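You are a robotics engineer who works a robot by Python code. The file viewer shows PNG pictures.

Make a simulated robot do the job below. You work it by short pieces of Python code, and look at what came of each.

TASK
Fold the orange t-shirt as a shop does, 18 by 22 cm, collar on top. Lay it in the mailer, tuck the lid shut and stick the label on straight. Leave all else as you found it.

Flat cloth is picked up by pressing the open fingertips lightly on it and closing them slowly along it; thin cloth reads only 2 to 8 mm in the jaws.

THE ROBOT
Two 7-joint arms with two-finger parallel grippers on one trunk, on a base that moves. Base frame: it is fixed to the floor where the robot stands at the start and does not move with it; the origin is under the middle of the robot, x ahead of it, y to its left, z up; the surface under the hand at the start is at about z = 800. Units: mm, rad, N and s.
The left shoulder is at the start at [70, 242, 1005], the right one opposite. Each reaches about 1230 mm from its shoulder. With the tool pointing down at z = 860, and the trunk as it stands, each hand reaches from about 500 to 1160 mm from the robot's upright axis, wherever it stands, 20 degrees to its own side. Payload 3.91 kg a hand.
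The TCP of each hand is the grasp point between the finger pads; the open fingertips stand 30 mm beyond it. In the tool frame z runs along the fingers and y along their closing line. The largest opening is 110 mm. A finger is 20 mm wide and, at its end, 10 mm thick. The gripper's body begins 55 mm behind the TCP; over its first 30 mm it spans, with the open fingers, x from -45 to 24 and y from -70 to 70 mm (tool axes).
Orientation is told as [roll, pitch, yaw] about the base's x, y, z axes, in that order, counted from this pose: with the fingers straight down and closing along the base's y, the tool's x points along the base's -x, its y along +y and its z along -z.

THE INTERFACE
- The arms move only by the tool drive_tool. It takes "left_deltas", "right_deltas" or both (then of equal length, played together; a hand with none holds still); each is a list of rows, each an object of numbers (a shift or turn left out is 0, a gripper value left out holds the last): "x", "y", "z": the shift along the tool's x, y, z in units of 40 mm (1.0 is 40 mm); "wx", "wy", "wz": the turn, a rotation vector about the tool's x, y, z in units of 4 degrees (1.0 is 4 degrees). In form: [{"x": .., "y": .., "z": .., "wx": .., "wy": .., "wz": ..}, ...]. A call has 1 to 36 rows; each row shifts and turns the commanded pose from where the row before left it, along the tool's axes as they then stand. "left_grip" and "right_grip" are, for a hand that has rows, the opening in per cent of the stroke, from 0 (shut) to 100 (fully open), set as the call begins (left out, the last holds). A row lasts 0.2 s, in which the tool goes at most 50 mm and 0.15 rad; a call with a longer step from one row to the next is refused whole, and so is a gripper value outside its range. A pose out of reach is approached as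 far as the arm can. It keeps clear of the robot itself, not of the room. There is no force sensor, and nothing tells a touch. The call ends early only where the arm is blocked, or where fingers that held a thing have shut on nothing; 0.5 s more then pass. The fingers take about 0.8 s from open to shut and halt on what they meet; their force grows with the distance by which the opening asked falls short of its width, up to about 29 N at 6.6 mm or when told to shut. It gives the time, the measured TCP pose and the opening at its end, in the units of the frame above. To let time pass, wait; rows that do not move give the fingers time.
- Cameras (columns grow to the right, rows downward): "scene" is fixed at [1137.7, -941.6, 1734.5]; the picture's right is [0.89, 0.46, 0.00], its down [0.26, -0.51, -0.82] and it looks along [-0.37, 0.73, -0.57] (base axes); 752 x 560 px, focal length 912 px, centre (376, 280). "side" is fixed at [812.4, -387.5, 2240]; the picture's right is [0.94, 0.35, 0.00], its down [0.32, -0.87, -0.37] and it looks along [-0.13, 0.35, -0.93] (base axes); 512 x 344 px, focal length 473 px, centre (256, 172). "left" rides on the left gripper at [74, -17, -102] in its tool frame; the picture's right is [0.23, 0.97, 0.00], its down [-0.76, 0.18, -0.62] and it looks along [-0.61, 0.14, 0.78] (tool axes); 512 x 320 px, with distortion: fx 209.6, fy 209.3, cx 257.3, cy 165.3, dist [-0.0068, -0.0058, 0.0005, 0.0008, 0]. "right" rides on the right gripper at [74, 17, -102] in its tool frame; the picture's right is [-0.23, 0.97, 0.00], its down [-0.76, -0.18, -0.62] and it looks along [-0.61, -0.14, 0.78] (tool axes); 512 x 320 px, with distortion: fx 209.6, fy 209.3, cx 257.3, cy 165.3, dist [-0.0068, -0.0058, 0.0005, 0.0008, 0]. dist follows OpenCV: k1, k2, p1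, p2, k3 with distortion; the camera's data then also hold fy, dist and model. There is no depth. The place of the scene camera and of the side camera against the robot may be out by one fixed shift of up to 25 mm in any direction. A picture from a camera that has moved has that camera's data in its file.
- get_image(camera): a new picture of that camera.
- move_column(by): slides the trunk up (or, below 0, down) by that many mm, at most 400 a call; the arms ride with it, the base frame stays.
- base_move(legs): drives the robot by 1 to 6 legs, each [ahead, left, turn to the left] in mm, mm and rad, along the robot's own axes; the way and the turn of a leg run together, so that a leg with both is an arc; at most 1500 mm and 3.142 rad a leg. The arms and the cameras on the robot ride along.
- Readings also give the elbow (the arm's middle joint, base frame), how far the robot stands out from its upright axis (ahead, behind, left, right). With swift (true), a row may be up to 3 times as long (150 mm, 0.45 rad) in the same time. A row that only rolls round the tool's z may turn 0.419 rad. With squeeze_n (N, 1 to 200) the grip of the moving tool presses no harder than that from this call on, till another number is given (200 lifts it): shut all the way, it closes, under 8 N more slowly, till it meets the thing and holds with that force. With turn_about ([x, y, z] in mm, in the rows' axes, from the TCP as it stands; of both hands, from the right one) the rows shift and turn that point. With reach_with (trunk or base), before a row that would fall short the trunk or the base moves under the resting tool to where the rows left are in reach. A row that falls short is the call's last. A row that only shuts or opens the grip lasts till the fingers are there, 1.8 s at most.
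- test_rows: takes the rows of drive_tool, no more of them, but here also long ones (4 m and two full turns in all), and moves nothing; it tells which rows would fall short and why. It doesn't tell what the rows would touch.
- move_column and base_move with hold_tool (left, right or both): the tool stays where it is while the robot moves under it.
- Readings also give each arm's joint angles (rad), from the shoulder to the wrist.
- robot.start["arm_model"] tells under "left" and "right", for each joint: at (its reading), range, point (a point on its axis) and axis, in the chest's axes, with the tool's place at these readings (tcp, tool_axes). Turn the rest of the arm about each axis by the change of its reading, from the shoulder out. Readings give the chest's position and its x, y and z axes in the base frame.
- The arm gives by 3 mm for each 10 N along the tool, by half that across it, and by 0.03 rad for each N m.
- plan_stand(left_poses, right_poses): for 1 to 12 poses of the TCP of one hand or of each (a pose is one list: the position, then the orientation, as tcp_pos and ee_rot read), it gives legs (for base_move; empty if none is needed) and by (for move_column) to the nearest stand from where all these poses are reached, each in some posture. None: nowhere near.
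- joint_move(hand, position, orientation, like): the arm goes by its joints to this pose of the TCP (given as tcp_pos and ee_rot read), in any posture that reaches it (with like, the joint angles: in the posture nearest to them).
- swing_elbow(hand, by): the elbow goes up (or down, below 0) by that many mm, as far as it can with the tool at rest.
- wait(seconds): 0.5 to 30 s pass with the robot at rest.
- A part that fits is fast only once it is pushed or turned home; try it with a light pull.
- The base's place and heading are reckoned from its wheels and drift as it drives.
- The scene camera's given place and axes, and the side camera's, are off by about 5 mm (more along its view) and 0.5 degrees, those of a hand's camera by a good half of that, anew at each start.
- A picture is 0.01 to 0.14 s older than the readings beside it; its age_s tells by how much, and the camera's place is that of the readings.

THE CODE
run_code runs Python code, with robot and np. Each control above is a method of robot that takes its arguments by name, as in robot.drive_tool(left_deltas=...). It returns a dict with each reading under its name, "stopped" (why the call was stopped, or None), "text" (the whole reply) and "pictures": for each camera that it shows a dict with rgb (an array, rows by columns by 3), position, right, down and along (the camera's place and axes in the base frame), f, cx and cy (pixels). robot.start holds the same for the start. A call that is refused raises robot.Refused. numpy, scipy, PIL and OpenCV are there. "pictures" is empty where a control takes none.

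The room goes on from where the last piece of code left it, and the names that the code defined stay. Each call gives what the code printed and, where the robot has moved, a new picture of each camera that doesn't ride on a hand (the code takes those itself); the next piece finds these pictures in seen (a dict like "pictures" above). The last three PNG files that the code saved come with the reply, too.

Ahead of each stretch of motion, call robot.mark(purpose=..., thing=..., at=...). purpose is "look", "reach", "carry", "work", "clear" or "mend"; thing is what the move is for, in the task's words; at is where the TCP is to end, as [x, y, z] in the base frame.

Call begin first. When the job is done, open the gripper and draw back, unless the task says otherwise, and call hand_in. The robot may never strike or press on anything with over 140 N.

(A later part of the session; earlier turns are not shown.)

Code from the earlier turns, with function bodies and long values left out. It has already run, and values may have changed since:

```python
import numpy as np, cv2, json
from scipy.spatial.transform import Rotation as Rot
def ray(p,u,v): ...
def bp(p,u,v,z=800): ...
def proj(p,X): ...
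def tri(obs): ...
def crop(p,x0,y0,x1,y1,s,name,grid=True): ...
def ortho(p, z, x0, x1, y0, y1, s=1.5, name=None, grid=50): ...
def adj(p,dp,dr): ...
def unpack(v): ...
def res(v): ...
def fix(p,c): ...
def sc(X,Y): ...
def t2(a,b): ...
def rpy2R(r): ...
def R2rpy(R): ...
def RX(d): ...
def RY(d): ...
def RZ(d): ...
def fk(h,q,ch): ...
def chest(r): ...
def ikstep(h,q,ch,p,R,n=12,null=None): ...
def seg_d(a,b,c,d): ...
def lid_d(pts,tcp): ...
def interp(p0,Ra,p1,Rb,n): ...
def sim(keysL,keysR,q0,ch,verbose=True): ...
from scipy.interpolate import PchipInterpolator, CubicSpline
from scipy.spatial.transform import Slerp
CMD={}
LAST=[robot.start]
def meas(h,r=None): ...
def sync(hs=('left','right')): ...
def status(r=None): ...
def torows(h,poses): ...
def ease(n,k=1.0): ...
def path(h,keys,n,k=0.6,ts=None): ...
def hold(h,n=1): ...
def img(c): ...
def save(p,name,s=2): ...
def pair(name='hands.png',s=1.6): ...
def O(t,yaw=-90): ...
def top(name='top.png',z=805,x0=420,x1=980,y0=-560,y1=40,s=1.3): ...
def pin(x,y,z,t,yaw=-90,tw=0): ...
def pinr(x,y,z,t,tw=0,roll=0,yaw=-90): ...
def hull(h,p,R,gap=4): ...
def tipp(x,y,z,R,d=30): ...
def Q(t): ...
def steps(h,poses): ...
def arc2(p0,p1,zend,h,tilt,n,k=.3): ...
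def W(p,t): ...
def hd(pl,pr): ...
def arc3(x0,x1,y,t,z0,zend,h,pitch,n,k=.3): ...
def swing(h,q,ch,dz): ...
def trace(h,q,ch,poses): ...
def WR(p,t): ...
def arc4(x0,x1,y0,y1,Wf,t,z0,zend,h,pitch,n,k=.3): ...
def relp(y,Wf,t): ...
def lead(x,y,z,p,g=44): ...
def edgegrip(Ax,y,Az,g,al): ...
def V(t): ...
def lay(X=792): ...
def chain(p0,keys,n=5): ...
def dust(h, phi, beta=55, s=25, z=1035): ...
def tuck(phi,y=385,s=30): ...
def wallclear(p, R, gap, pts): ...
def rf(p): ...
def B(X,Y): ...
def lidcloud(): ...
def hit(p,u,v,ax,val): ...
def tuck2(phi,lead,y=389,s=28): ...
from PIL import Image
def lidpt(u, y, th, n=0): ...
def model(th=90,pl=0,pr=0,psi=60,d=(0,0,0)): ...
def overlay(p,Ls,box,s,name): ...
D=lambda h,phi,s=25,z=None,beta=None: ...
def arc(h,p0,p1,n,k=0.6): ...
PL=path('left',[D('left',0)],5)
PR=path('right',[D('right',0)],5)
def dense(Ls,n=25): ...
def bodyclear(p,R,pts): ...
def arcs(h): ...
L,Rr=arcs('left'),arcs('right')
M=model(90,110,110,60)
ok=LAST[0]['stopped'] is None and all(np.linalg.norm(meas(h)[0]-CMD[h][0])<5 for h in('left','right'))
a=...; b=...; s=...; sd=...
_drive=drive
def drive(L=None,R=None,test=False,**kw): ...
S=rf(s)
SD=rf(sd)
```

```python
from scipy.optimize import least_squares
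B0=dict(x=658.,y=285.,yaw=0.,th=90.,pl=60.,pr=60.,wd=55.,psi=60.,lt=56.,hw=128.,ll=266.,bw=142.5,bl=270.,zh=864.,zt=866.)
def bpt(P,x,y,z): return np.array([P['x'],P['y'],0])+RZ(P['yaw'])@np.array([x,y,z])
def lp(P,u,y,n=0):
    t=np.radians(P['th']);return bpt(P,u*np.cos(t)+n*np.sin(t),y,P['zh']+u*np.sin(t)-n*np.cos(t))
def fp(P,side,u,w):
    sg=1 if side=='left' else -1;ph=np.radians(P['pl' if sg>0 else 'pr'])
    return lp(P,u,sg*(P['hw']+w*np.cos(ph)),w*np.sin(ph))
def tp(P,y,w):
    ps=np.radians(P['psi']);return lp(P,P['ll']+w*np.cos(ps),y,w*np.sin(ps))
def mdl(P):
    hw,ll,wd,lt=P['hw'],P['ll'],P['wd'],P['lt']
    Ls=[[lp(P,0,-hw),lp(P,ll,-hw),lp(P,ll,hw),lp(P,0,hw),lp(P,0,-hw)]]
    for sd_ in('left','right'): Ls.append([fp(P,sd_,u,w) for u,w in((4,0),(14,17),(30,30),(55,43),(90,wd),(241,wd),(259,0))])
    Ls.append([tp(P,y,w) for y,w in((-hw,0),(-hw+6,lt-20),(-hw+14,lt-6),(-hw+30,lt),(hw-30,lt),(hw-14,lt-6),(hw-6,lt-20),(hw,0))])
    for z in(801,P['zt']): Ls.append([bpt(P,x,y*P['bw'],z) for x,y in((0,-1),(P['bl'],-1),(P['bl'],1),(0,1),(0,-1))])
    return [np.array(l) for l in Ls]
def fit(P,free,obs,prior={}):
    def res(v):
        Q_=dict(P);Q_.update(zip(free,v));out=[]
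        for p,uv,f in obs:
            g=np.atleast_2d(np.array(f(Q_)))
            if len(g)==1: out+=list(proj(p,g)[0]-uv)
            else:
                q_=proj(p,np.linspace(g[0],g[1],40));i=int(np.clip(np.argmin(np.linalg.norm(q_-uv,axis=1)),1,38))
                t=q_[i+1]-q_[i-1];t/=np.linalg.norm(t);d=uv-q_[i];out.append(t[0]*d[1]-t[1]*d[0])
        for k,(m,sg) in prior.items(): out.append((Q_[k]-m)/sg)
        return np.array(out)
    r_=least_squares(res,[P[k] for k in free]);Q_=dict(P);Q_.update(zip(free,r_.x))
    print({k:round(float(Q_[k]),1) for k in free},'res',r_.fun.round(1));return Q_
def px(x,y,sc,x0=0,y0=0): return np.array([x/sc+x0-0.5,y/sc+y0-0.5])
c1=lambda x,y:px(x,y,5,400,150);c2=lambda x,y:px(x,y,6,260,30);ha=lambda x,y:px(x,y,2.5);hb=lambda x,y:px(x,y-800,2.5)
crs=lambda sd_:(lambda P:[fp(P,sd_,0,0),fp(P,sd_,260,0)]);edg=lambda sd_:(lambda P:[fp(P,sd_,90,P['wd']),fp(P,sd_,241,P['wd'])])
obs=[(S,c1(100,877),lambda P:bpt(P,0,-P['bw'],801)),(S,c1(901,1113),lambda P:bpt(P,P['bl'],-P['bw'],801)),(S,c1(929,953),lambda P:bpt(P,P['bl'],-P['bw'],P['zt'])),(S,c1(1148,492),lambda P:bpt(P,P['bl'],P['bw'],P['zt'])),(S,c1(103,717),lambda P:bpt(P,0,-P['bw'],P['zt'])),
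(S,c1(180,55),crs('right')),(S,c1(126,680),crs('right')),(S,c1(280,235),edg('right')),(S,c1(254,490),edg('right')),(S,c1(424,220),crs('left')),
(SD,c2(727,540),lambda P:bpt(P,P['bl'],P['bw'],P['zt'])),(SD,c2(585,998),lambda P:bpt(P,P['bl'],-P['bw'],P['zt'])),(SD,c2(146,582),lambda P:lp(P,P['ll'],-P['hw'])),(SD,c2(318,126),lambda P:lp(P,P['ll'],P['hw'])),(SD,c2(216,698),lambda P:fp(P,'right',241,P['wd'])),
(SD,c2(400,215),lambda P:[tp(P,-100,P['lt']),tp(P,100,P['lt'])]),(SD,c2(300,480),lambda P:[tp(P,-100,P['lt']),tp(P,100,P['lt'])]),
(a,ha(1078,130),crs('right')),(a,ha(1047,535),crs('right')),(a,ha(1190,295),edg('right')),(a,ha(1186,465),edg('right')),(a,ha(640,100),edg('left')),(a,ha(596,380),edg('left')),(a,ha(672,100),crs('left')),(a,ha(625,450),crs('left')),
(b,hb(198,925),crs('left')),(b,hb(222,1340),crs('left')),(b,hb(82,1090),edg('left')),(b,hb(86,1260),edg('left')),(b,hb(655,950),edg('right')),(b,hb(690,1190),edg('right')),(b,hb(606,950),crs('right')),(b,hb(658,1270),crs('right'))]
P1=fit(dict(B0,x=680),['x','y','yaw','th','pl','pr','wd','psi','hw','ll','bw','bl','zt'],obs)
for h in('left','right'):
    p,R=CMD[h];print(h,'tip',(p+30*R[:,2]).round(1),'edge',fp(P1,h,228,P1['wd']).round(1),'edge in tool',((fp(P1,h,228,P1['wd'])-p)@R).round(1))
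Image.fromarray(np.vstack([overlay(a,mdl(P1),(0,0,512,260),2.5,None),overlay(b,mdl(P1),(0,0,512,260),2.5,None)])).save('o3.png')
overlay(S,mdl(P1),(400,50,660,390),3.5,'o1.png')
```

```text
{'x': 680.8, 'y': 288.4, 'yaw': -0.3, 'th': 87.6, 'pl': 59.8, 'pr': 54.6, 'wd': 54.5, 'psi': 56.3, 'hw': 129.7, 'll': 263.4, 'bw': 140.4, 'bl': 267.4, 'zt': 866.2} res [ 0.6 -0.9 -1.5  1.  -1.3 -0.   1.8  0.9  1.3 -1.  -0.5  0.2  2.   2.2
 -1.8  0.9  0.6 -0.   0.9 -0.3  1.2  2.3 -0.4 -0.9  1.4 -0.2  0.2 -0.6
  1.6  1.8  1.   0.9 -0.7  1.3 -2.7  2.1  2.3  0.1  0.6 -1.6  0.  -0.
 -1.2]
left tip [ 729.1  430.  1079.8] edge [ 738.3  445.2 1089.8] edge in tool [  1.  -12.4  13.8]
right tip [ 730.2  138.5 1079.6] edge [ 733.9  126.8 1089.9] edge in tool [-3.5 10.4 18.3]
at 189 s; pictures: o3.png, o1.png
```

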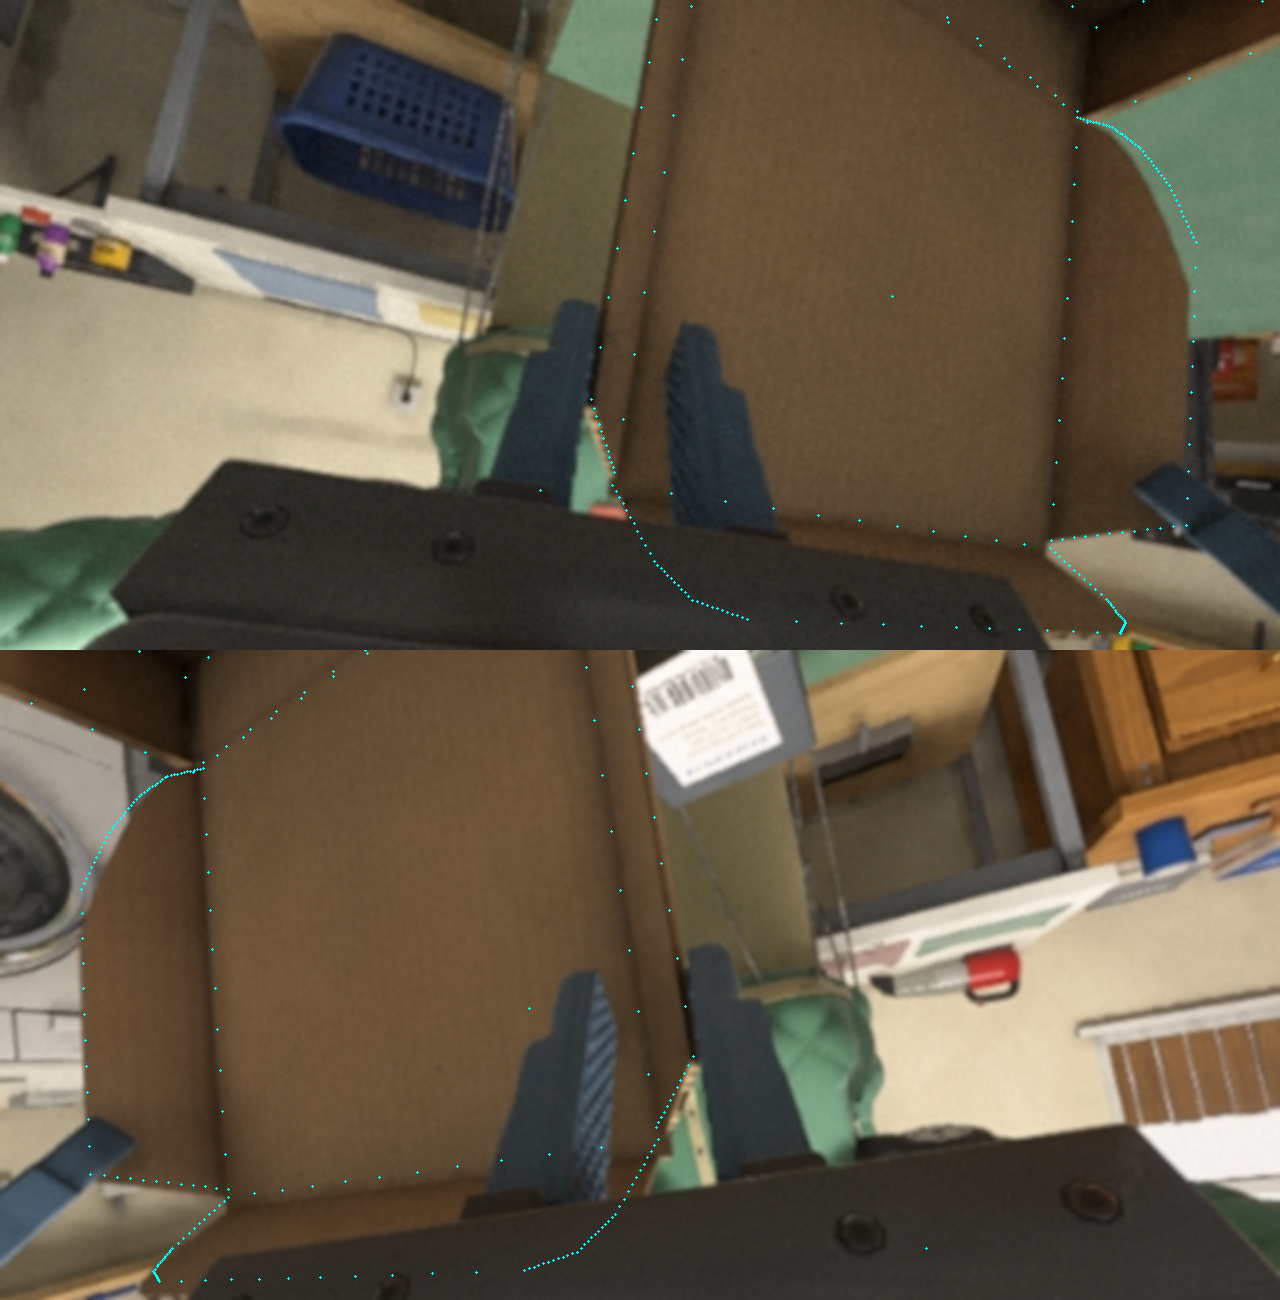

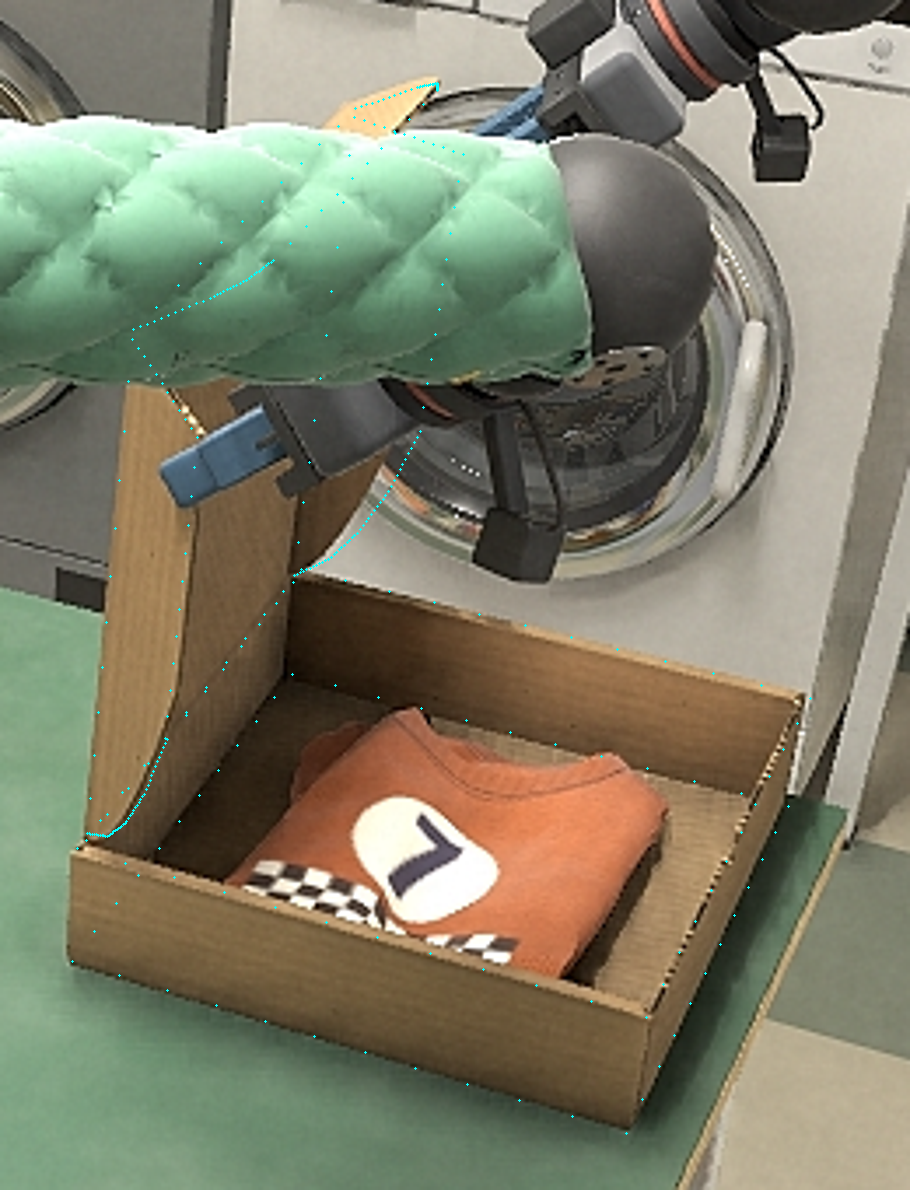

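```python
PB=dict(P1,y=287.3,hw=129.)
G=36.
def ocorner(h,g=G): return np.array([-9,(-1 if h=='left' else 1)*g/2,29.])
def cpose(h,C,ph,beta=48):
    R=dust(h,ph,beta=beta)[1];return (C-R@ocorner(h),R)
def cpt(h,phi,th,u,w,P=None):
    P=dict(P or PB,th=th,pl=phi,pr=phi);sg=1 if h=='left' else -1;f=np.radians(phi)
    return lp(P,u,sg*(P['hw']+w*np.cos(f)+1.5*np.sin(f)),w*np.sin(f)-1.5*np.cos(f))
UC={};WC={}
for h in('left','right'):
    p,R=CMD[h];C=p+R@ocorner(h,22.4);E=fp(P1,h,228,P1['wd'])
    eu=lp(PB,1,0)-lp(PB,0,0);UC[h]=(C-lp(PB,0,0))@eu
    WC[h]=P1['wd']-np.linalg.norm((E-C)[:2]);print(h,C.round(1),round(UC[h],1),round(WC[h],1))
def pushin(h):
    p,R=CMD[h];C0=p+R@ocorner(h);th=PB['th'];u,w=UC[h]-1,37.
    keys=[C0,cpt(h,76,th,u,w),cpt(h,89,th,u-.5,w),cpt(h,99,th,u-1,w)];ts=[0,.3,.6,1]
    n=16;uu=ease(n,0.5);Cs=PchipInterpolator(ts,np.array(keys))(uu)
    ph=75.7+(12-75.7)*np.clip((uu-.27)/.73,0,1)
    return [cpose(h,c,f) for c,f in zip(Cs,ph)]
def lower(h,t0,t1,n,u0,u1,w=37.,phi=99,k=0.6):
    return [cpose(h,cpt(h,phi,t0+(t1-t0)*e,u0+(u1-u0)*min(1,e*1.5),w),12) for e in ease(n,k)]
L,Rr=pushin('left'),pushin('right')
L2,R2=[lower(h,PB['th'],17,16,UC[h]-2,UC[h]-6) for h in('left','right')]
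print(steps('left',L+L2),steps('right',Rr+R2))
drive(L+L2,Rr+R2,test=True)
r=LAST[0];ch=chest(r)
for h,PP in(('left',L+L2),('right',Rr+R2)):
    T=trace(h,np.array(r[h+'_joint angles']),ch,PP)
    for i in(3,9,15,23,31): print(h,i,PP[i][0].round(),T[i][0].round(2),round(T[i][1],1),T[i][2].round())
# inner finger & body clearance to the lid outline on the way down
def fingerclear(h,p,R,g,pts,inner=True):
    Lp=(pts-p)@R;sg=(1 if h=='left' else -1)*(1 if inner else -1);d=[]
    for y1,z0,z1 in((10,5,30),(16,-55,5)):
        ys=sorted([sg*g/2,sg*(g/2+y1)]);lo=np.array([-10,ys[0],z0]);hi=np.array([10,ys[1],z1])
        d.append(np.linalg.norm(np.maximum(0,np.maximum(lo-Lp,Lp-hi)),axis=1).min())
    return round(min(d),1)
for th in(87.6,70,55,40,25,17):
    P=dict(PB,th=th,pl=99,pr=99);pts=dense(mdl(P),40);pz=cpose('right',cpt('right',99,th,UC['right']-4,37),12)
    print(th,fingerclear('right',*pz,G,pts),bodyclear(*pz,pts),round(hull('right',*pz,G)[:,2].min()))
```

```text
left [ 721.2  439.6 1087.1] 224.6 36.5
right [ 722.3  128.9 1087. ] 224.5 42.8
0.79 0.79
every row is in reach
left 3 [ 756.  421. 1099.] [ 1.63  0.66 -1.75  1.52  2.37 -1.8  -2.  ] 0.0 [ 543.  806. 1296.]
left 9 [ 760.  425. 1098.] [ 1.63  0.81 -1.75  1.64  2.45 -1.41 -1.61] 0.0 [ 493.  870. 1293.]
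left 15 [ 751.  435. 1098.] [ 1.67  0.96 -1.79  1.83  2.37 -0.98 -1.22] 0.0 [ 433.  926. 1301.]
left 23 [ 868.  434. 1028.] [ 1.55  0.79 -1.77  1.48  2.42 -1.06 -1.4 ] 0.0 [ 502.  860. 1262.]
left 31 [925. 434. 905.] [ 1.4   0.65 -1.76  1.21  2.45 -1.08 -1.58] 0.1 [ 539.  800. 1193.]
right 3 [ 755.  153. 1099.] [ 1.69  0.56 -1.85  1.5   2.45 -1.73 -2.01] 0.0 [ 559. -243. 1326.]
right 9 [ 758.  149. 1098.] [ 1.7   0.71 -1.86  1.63  2.52 -1.32 -1.63] 0.0 [ 514. -311. 1326.]
right 15 [ 750.  139. 1098.] [ 1.77  0.85 -1.94  1.83  2.45 -0.88 -1.23] 0.0 [ 461. -368. 1341.]
right 23 [ 867.  138. 1028.] [ 1.63  0.7  -1.89  1.48  2.51 -0.98 -1.41] 0.0 [ 522. -303. 1292.]
right 31 [923. 138. 905.] [ 1.46  0.57 -1.87  1.2   2.54 -1.01 -1.59] 0.1 [ 556. -245. 1214.]
87.6 18.4 [ 55.  48. 132. 102.] 1068
70 15.1 [ 51.  45. 130.  99.] 1044
55 10.5 [ 49.  46. 128. 100.] 1009
40 9.1 [ 48.  45. 124.  99.] 963
25 10.3 [ 46.  46. 121. 100.] 909
17 11.2 [ 46.  47. 120. 101.] 879
at 189 s; pictures: scene, side
```

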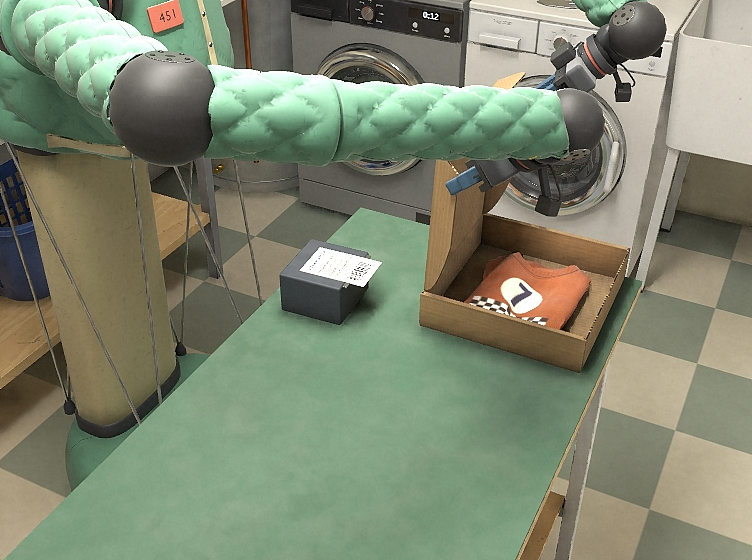

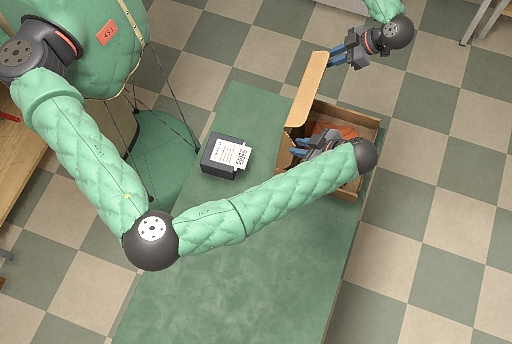

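```python
WW={'left':37.,'right':41.5}
def pushin(h):
    p,R=CMD[h];C0=p+R@ocorner(h);th=PB['th'];u,w=UC[h]-1,WW[h]
    keys=[C0,cpt(h,76,th,u,w),cpt(h,89,th,u-.5,w),cpt(h,99,th,u-1,w)];ts=[0,.3,.6,1]
    n=16;uu=ease(n,0.5);Cs=PchipInterpolator(ts,np.array(keys))(uu)
    ph=75.7+(12-75.7)*np.clip((uu-.27)/.73,0,1)
    return [cpose(h,c,f) for c,f in zip(Cs,ph)]
L,Rr=pushin('left'),pushin('right')
robot.mark(purpose='work',thing='side flaps of the mailer lid',at=[float(v) for v in Rr[-1][0]])
drive(L,Rr,lg=G,rg=G)
s=img('scene');sd=img('side');a=img('left');b=img('right');S=rf(s);SD=rf(sd)
P=dict(PB,pl=99,pr=99)
Image.fromarray(np.vstack([overlay(a,mdl(P),(0,0,512,260),2.5,None),overlay(b,mdl(P),(0,0,512,260),2.5,None)])).save('o3.png')
overlay(S,mdl(P),(400,50,660,390),3.5,'o1.png')
overlay(SD,mdl(P),(250,20,410,215),6,'o2.png')
```

```text
t 192.8 stopped None base [14.9, 264.9, -0.008] chest [25.9, 262.7, 1282.9]
  left [ 750.4  435.6 1097.8] [-0.005, -0.841, -1.777] gap 35.6 | off cmd [-0.5  0.6  0.2] [-0.1  0.2 -0. ] | elbow [423.0, 929.0, 1302.0] [1.648, 0.976, -1.768, 1.845, 2.349, -0.988, -1.203]
  right [ 753.4  139.1 1097.7] [-0.009, -0.831, 1.791] gap 36.3 | off cmd [-0.6 -0.7  0.4] [-0.3 -0.4  0.2] | elbow [454.0, -370.0, 1344.0] [1.765, 0.857, -1.922, 1.836, 2.426, -0.878, -1.223]
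at 193 s; pictures: scene, side, o3.png, o1.png, o2.png
```

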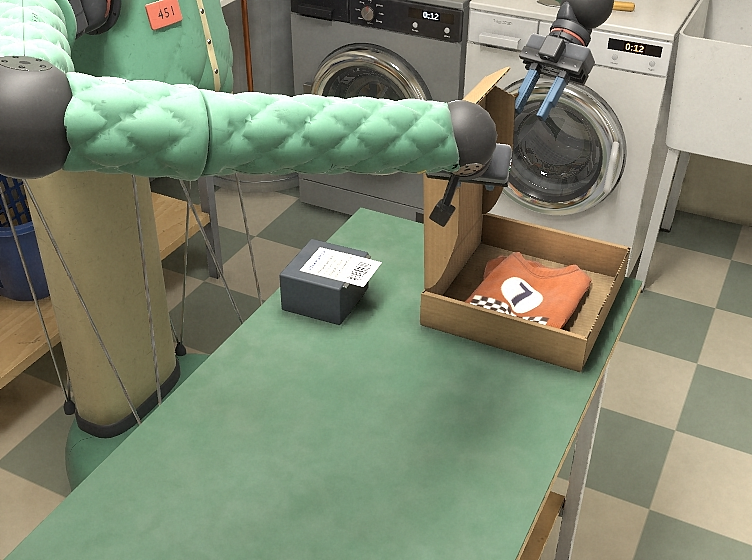

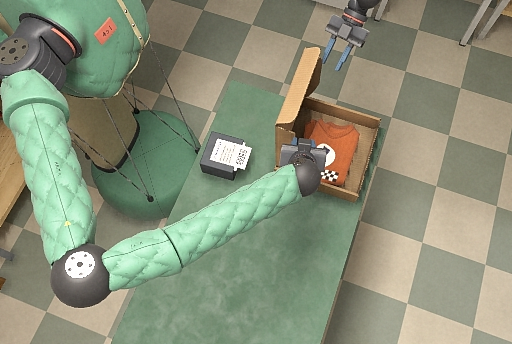

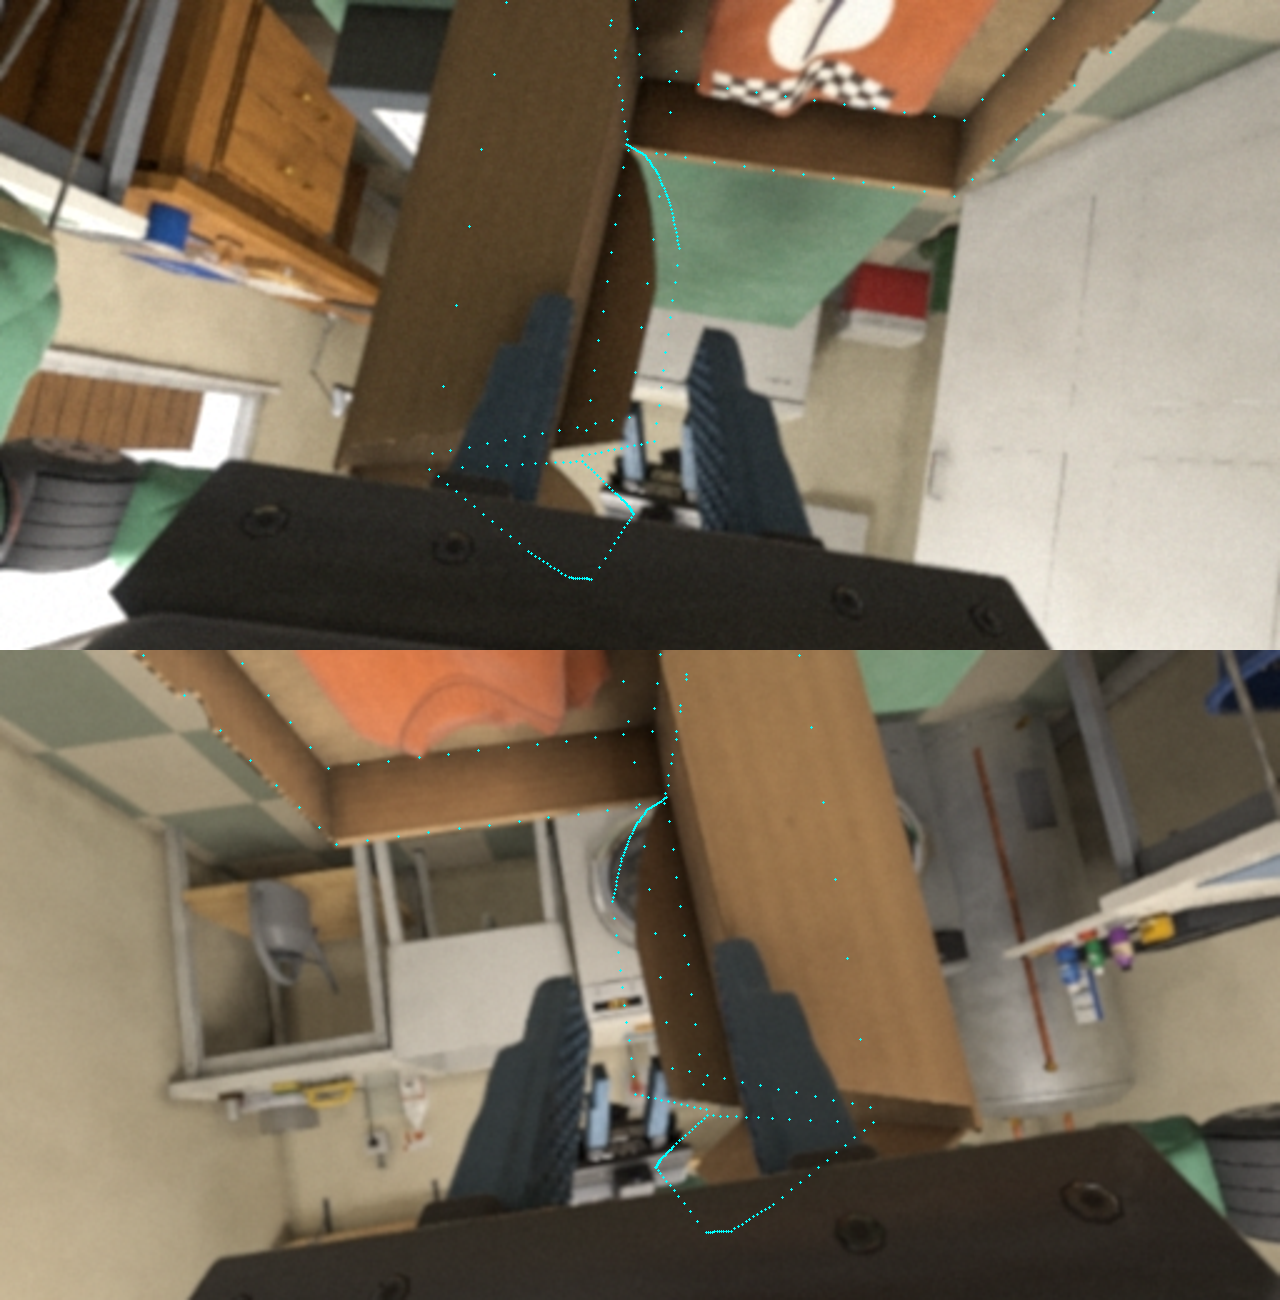

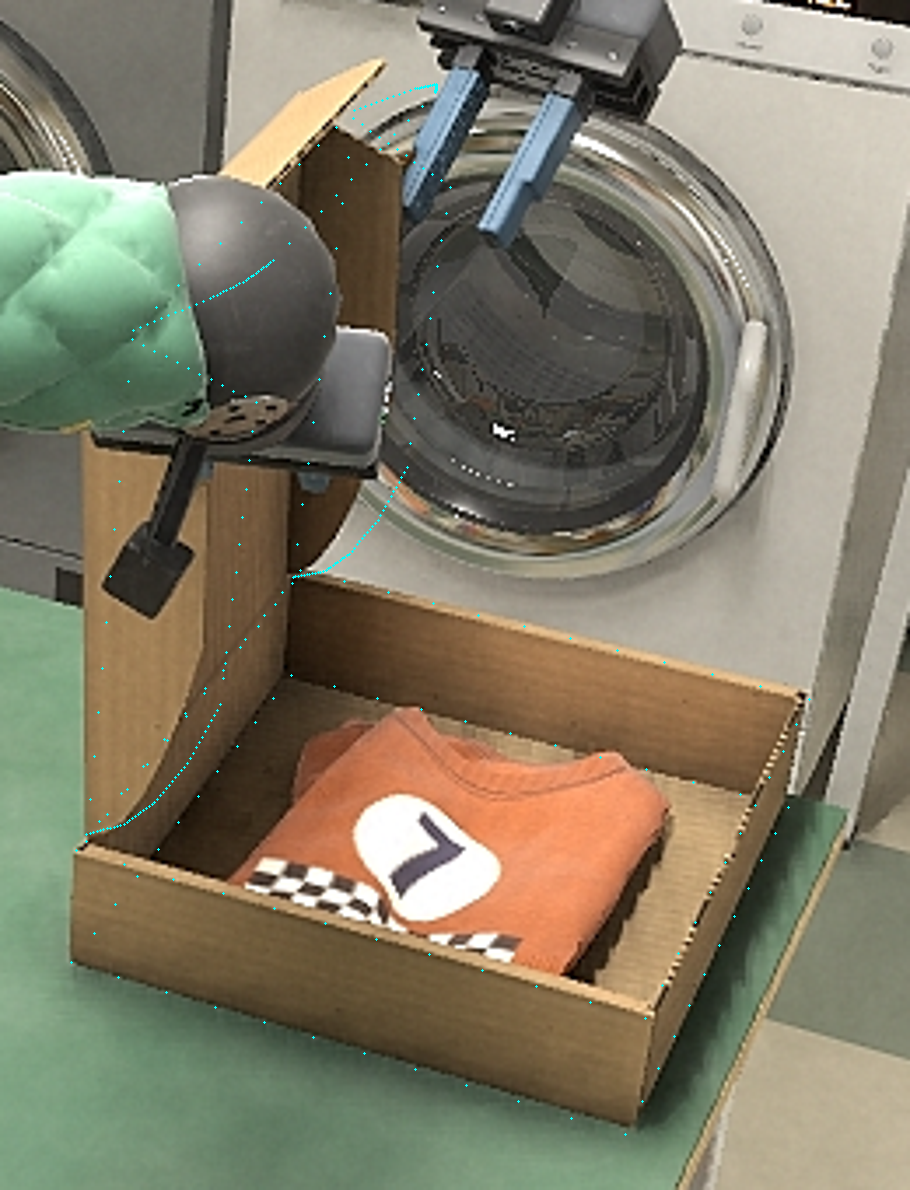

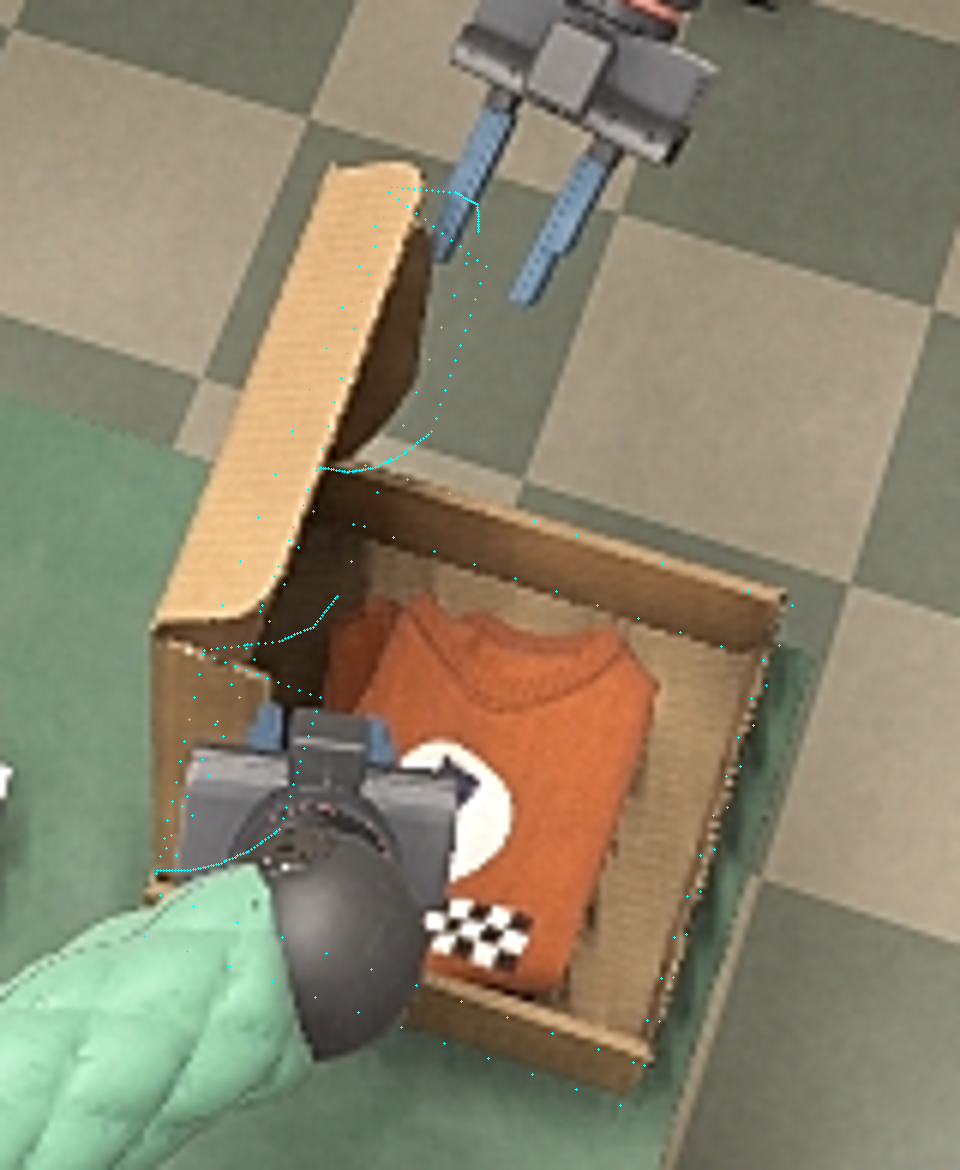

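```python
crop(a,120,0,330,215,6,'c1.png');crop(b,210,0,420,215,6,'c2.png');crop(S,410,55,540,310,5,'c3.png')
```

```text
at 193 s; pictures: c1.png, c2.png, c3.png
```

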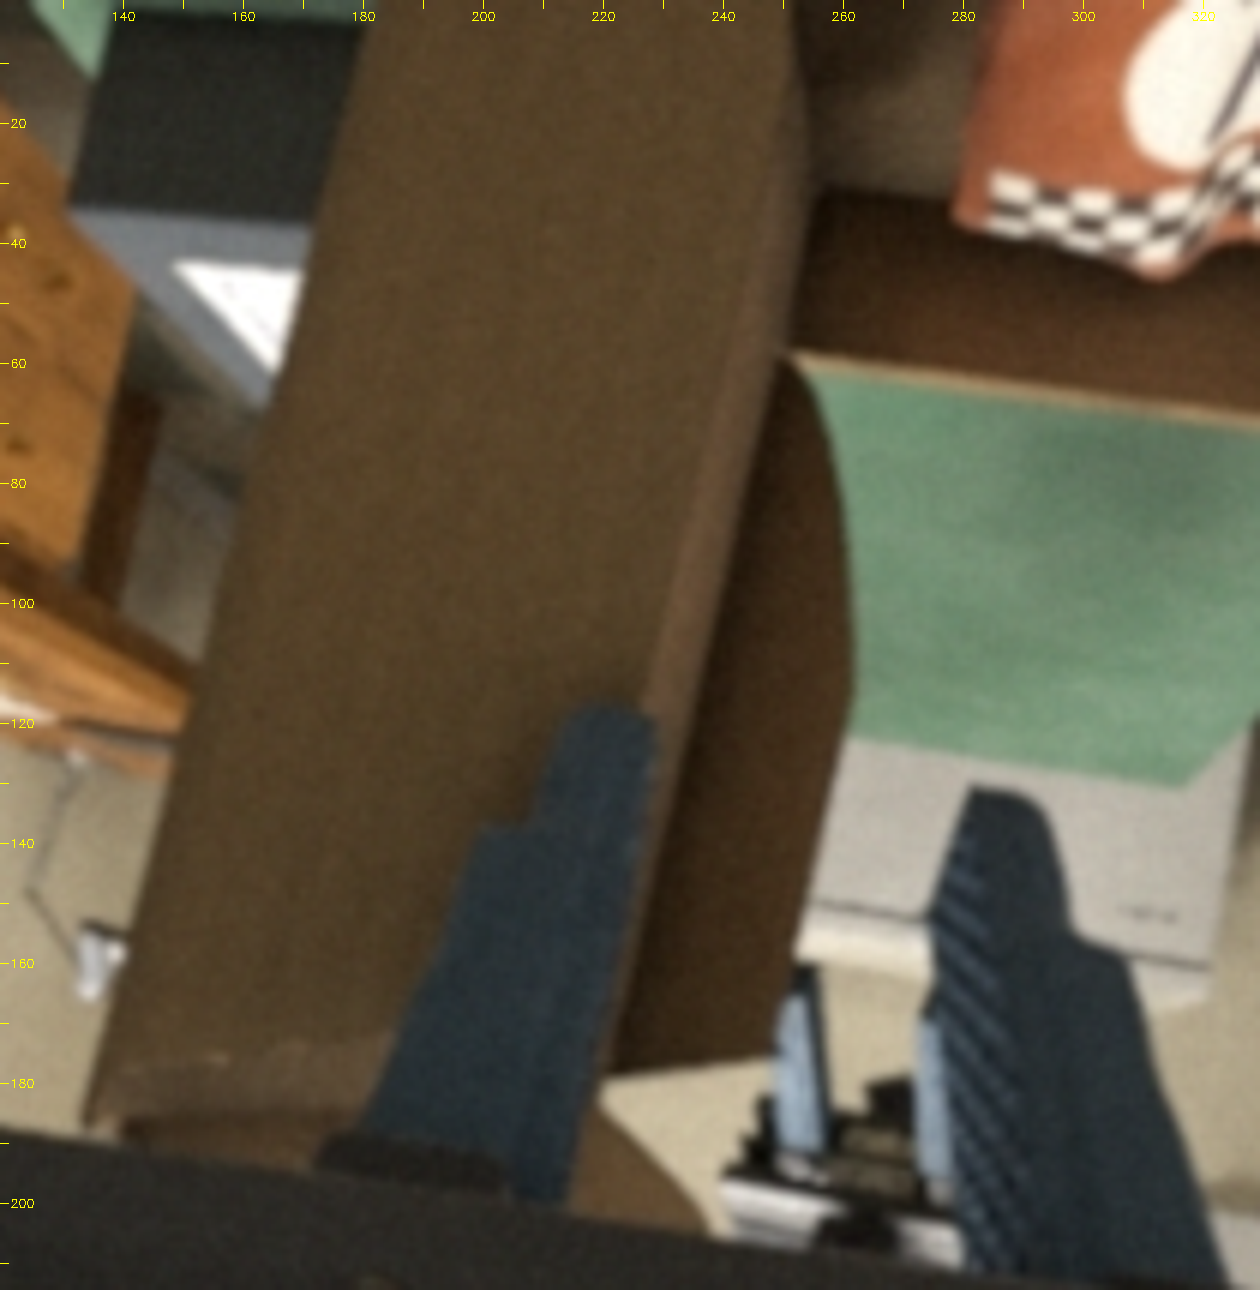

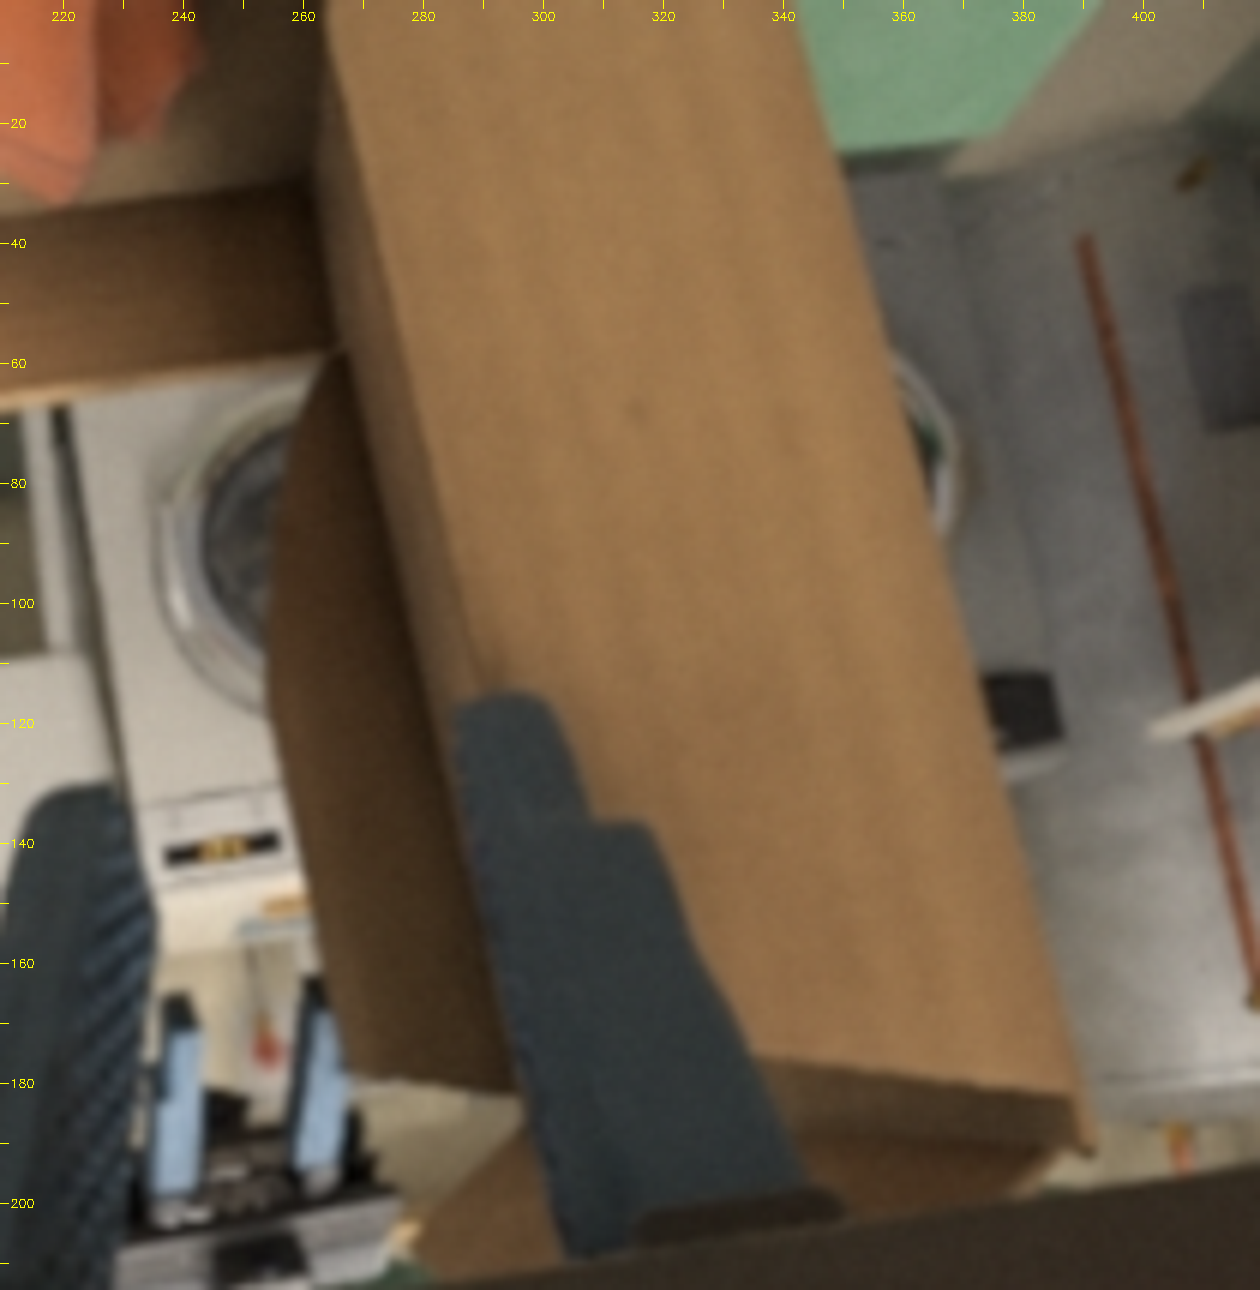

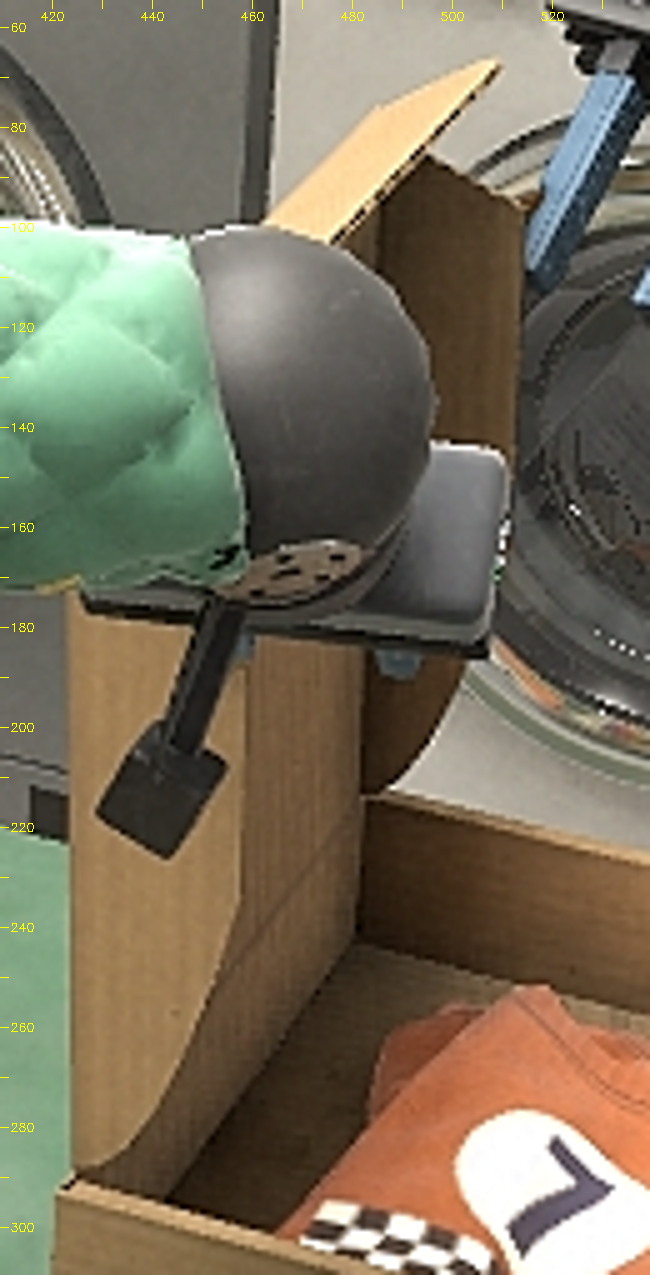

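```python
ca=lambda x,y:px(x,y,6,120,0);cb=lambda x,y:px(x,y,6,210,0);c3=lambda x,y:px(x,y,5,410,55);o1=lambda x,y:px(x,y,3.5,400,50);o2=lambda x,y:px(x,y,6,250,20)
obs=[(S,o1(71,962),lambda P:bpt(P,0,-P['bw'],801)),(S,o1(636,1127),lambda P:bpt(P,P['bl'],-P['bw'],801)),(S,o1(653,1015),lambda P:bpt(P,P['bl'],-P['bw'],P['zt'])),(S,o1(805,694),lambda P:bpt(P,P['bl'],P['bw'],P['zt'])),(S,o1(74,850),lambda P:bpt(P,0,-P['bw'],P['zt'])),
(S,c3(68,600),crs('right')),(S,c3(73,1150),crs('right')),(S,c3(245,680),edg('right')),(S,c3(240,900),edg('right')),(S,c3(378,240),crs('left')),(S,c3(523,215),edg('left')),(S,c3(516,430),edg('left')),
(SD,o2(155,628),lambda P:lp(P,P['ll'],-P['hw'])),(SD,o2(331,165),lambda P:lp(P,P['ll'],P['hw'])),
(a,ca(355,40),crs('left')),(a,ca(90,1090),crs('left')),(a,ca(647,690),edg('left')),(a,ca(770,170),edg('left')),(a,ca(850,735),edg('right')),(a,ca(797,945),edg('right')),(a,ca(610,1060),crs('right')),
(b,cb(803,40),crs('right')),(b,cb(1085,1100),crs('right')),(b,cb(485,680),edg('right')),(b,cb(345,100),edg('right')),(b,cb(272,720),edg('left')),(b,cb(345,1060),edg('left'))]
P2=fit(P1,['x','y','yaw','th','pl','pr','hw','wd'],obs)
def vcage(h,P,phi,th,u=228,g=105.,t=9.,beta=90,out=0.,back=0.):
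    # front pad on the flap's edge (t from the tip), rear finger's corner on the lid's back
    sg=1 if h=='left' else -1;f=np.radians(phi);wd=P['wd']
    E=np.array([wd*np.sin(f)-1.5*np.cos(f),-wd*np.cos(f)-1.5*np.sin(f)])  # (n, inward)
    al=np.radians(55)
    for _ in range(20): al=np.arccos((E[0]+1.5+back+t*np.sin(al))/g)
    d=np.array([np.sin(al),np.cos(al)]);c=np.array([np.cos(al),-np.sin(al)])
    T=E+t*d-g/2*c-np.array([0,out])
    Pq=dict(P,th=th);tip=lp(Pq,u,sg*(P['hw']-T[1]),T[0])
    R=RZ(P['yaw'])@RY(90-th)@dust(h,-np.degrees(al),beta=beta)[1]
    return tipp(*tip,R)
PC=dict(P2,th=91,hw=129.)
r=LAST[0];ch=chest(r)
for beta in(90,):
  PP={}
  for h in('left','right'):
    C=cpt(h,48,91,224,52,PC)+np.array([-2,(1 if h=='left' else -1)*14,0])
    p1=path(h,[cpose(h,C,0,58)],4)
    old=CMD[h];CMD[h]=p1[-1]
    pre=vcage(h,PC,48,91,out=9,back=6);mid=(pre[0]-62*pre[1][:,2]+np.array([12,(1 if h=='left' else -1)*22,0]),Slerp([0,1],Rot.from_matrix([p1[-1][1],pre[1]]))(0.65).as_matrix())
    p2=path(h,[mid,pre],12);CMD[h]=old
    p3=[vcage(h,PC,48+(96-48)*e,91) for e in ease(4)]+[vcage(h,PC,96,91+(20-91)*e) for e in ease(13,0.5)]
    PP[h]=p1+p2+p3
    T=trace(h,np.array(r[h+'_joint angles']),ch,PP[h])
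    for i in(3,9,15,19,26,32): print(h,i,PP[h][i][0].round(),T[i][0].round(2),round(T[i][1],1),T[i][2].round())
  print(steps('left',PP['left']),steps('right',PP['right']))
  drive(PP['left'],PP['right'],test=True)
print([round(hd(l,r_)) for l,r_ in zip(PP['left'][15::4],PP['right'][15::4])])
```

```text
{'x': 680.0, 'y': 284.7, 'yaw': 0.4, 'th': 93.1, 'pl': 96.8, 'pr': 107.6, 'hw': 134.2, 'wd': 53.8} res [-0.   1.1 -2.3  1.9 -1.4  0.8 -0.2  0.7  0.4  1.   2.7  1.7  1.8  1.1
  0.4 -0.   0.4 -1.7  3.2  0.7  0.   1.3 -2.6 -0.6  0.4 -0.9 -0.3  0.9
 -2.3 -1.7 -1.2 -0.9 -0.5 -0. ]
left 3 [ 728.  493. 1096.] [ 1.56  1.14 -1.73  1.91  2.46 -0.83 -1.24] 0.0 [ 355.  978. 1275.]
left 9 [ 632.  485. 1091.] [ 1.56  1.36 -1.9   2.31  2.26 -0.05 -1.01] 0.0 [ 243. 1025. 1270.]
left 15 [ 669.  426. 1092.] [ 1.66  1.08 -2.17  2.38  2.44  0.9  -1.07] 0.0 [ 378.  964. 1288.]
left 19 [ 681.  380. 1092.] [ 1.66  0.99 -2.15  2.33  2.43  0.86 -1.04] 0.1 [ 418.  937. 1291.]
left 26 [ 824.  381. 1040.] [ 2.02  0.68 -2.48  1.99  2.86  0.34 -0.54] 0.7 [ 495.  826. 1446.]
left 32 [895. 381. 937.] [ 1.89  0.51 -2.49  1.6   2.86 -0.25 -0.14] 0.1 [ 558.  748. 1405.]
right 3 [ 731.   77. 1096.] [ 1.68  1.04 -1.88  1.92  2.52 -0.73 -1.25] 0.0 [ 386. -430. 1307.]
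right 9 [ 635.   84. 1091.] [ 1.75  1.22 -2.11  2.31  2.35  0.07 -1.05] 0.1 [ 296. -479. 1303.]
right 15 [ 671.  144. 1092.] [ 1.63  0.96 -2.13  2.36  2.49  0.96 -1.1 ] 0.0 [ 418. -407. 1284.]
right 19 [ 682.  190. 1092.] [ 1.63  0.88 -2.1   2.31  2.48  0.9  -1.07] 0.1 [ 453. -378. 1286.]
right 26 [ 825.  191. 1040.] [ 2.01  0.57 -2.47  1.96  2.86  0.38 -0.47] 1.0 [ 518. -256. 1458.]
right 32 [897. 191. 937.] [ 1.87  0.43 -2.47  1.57  2.86 -0.23 -0.1 ] 0.2 [ 571. -187. 1405.]
0.84 0.83
every row is in reach
[200, 106, 106, 106, 106]
at 193 s; pictures: scene, side
```

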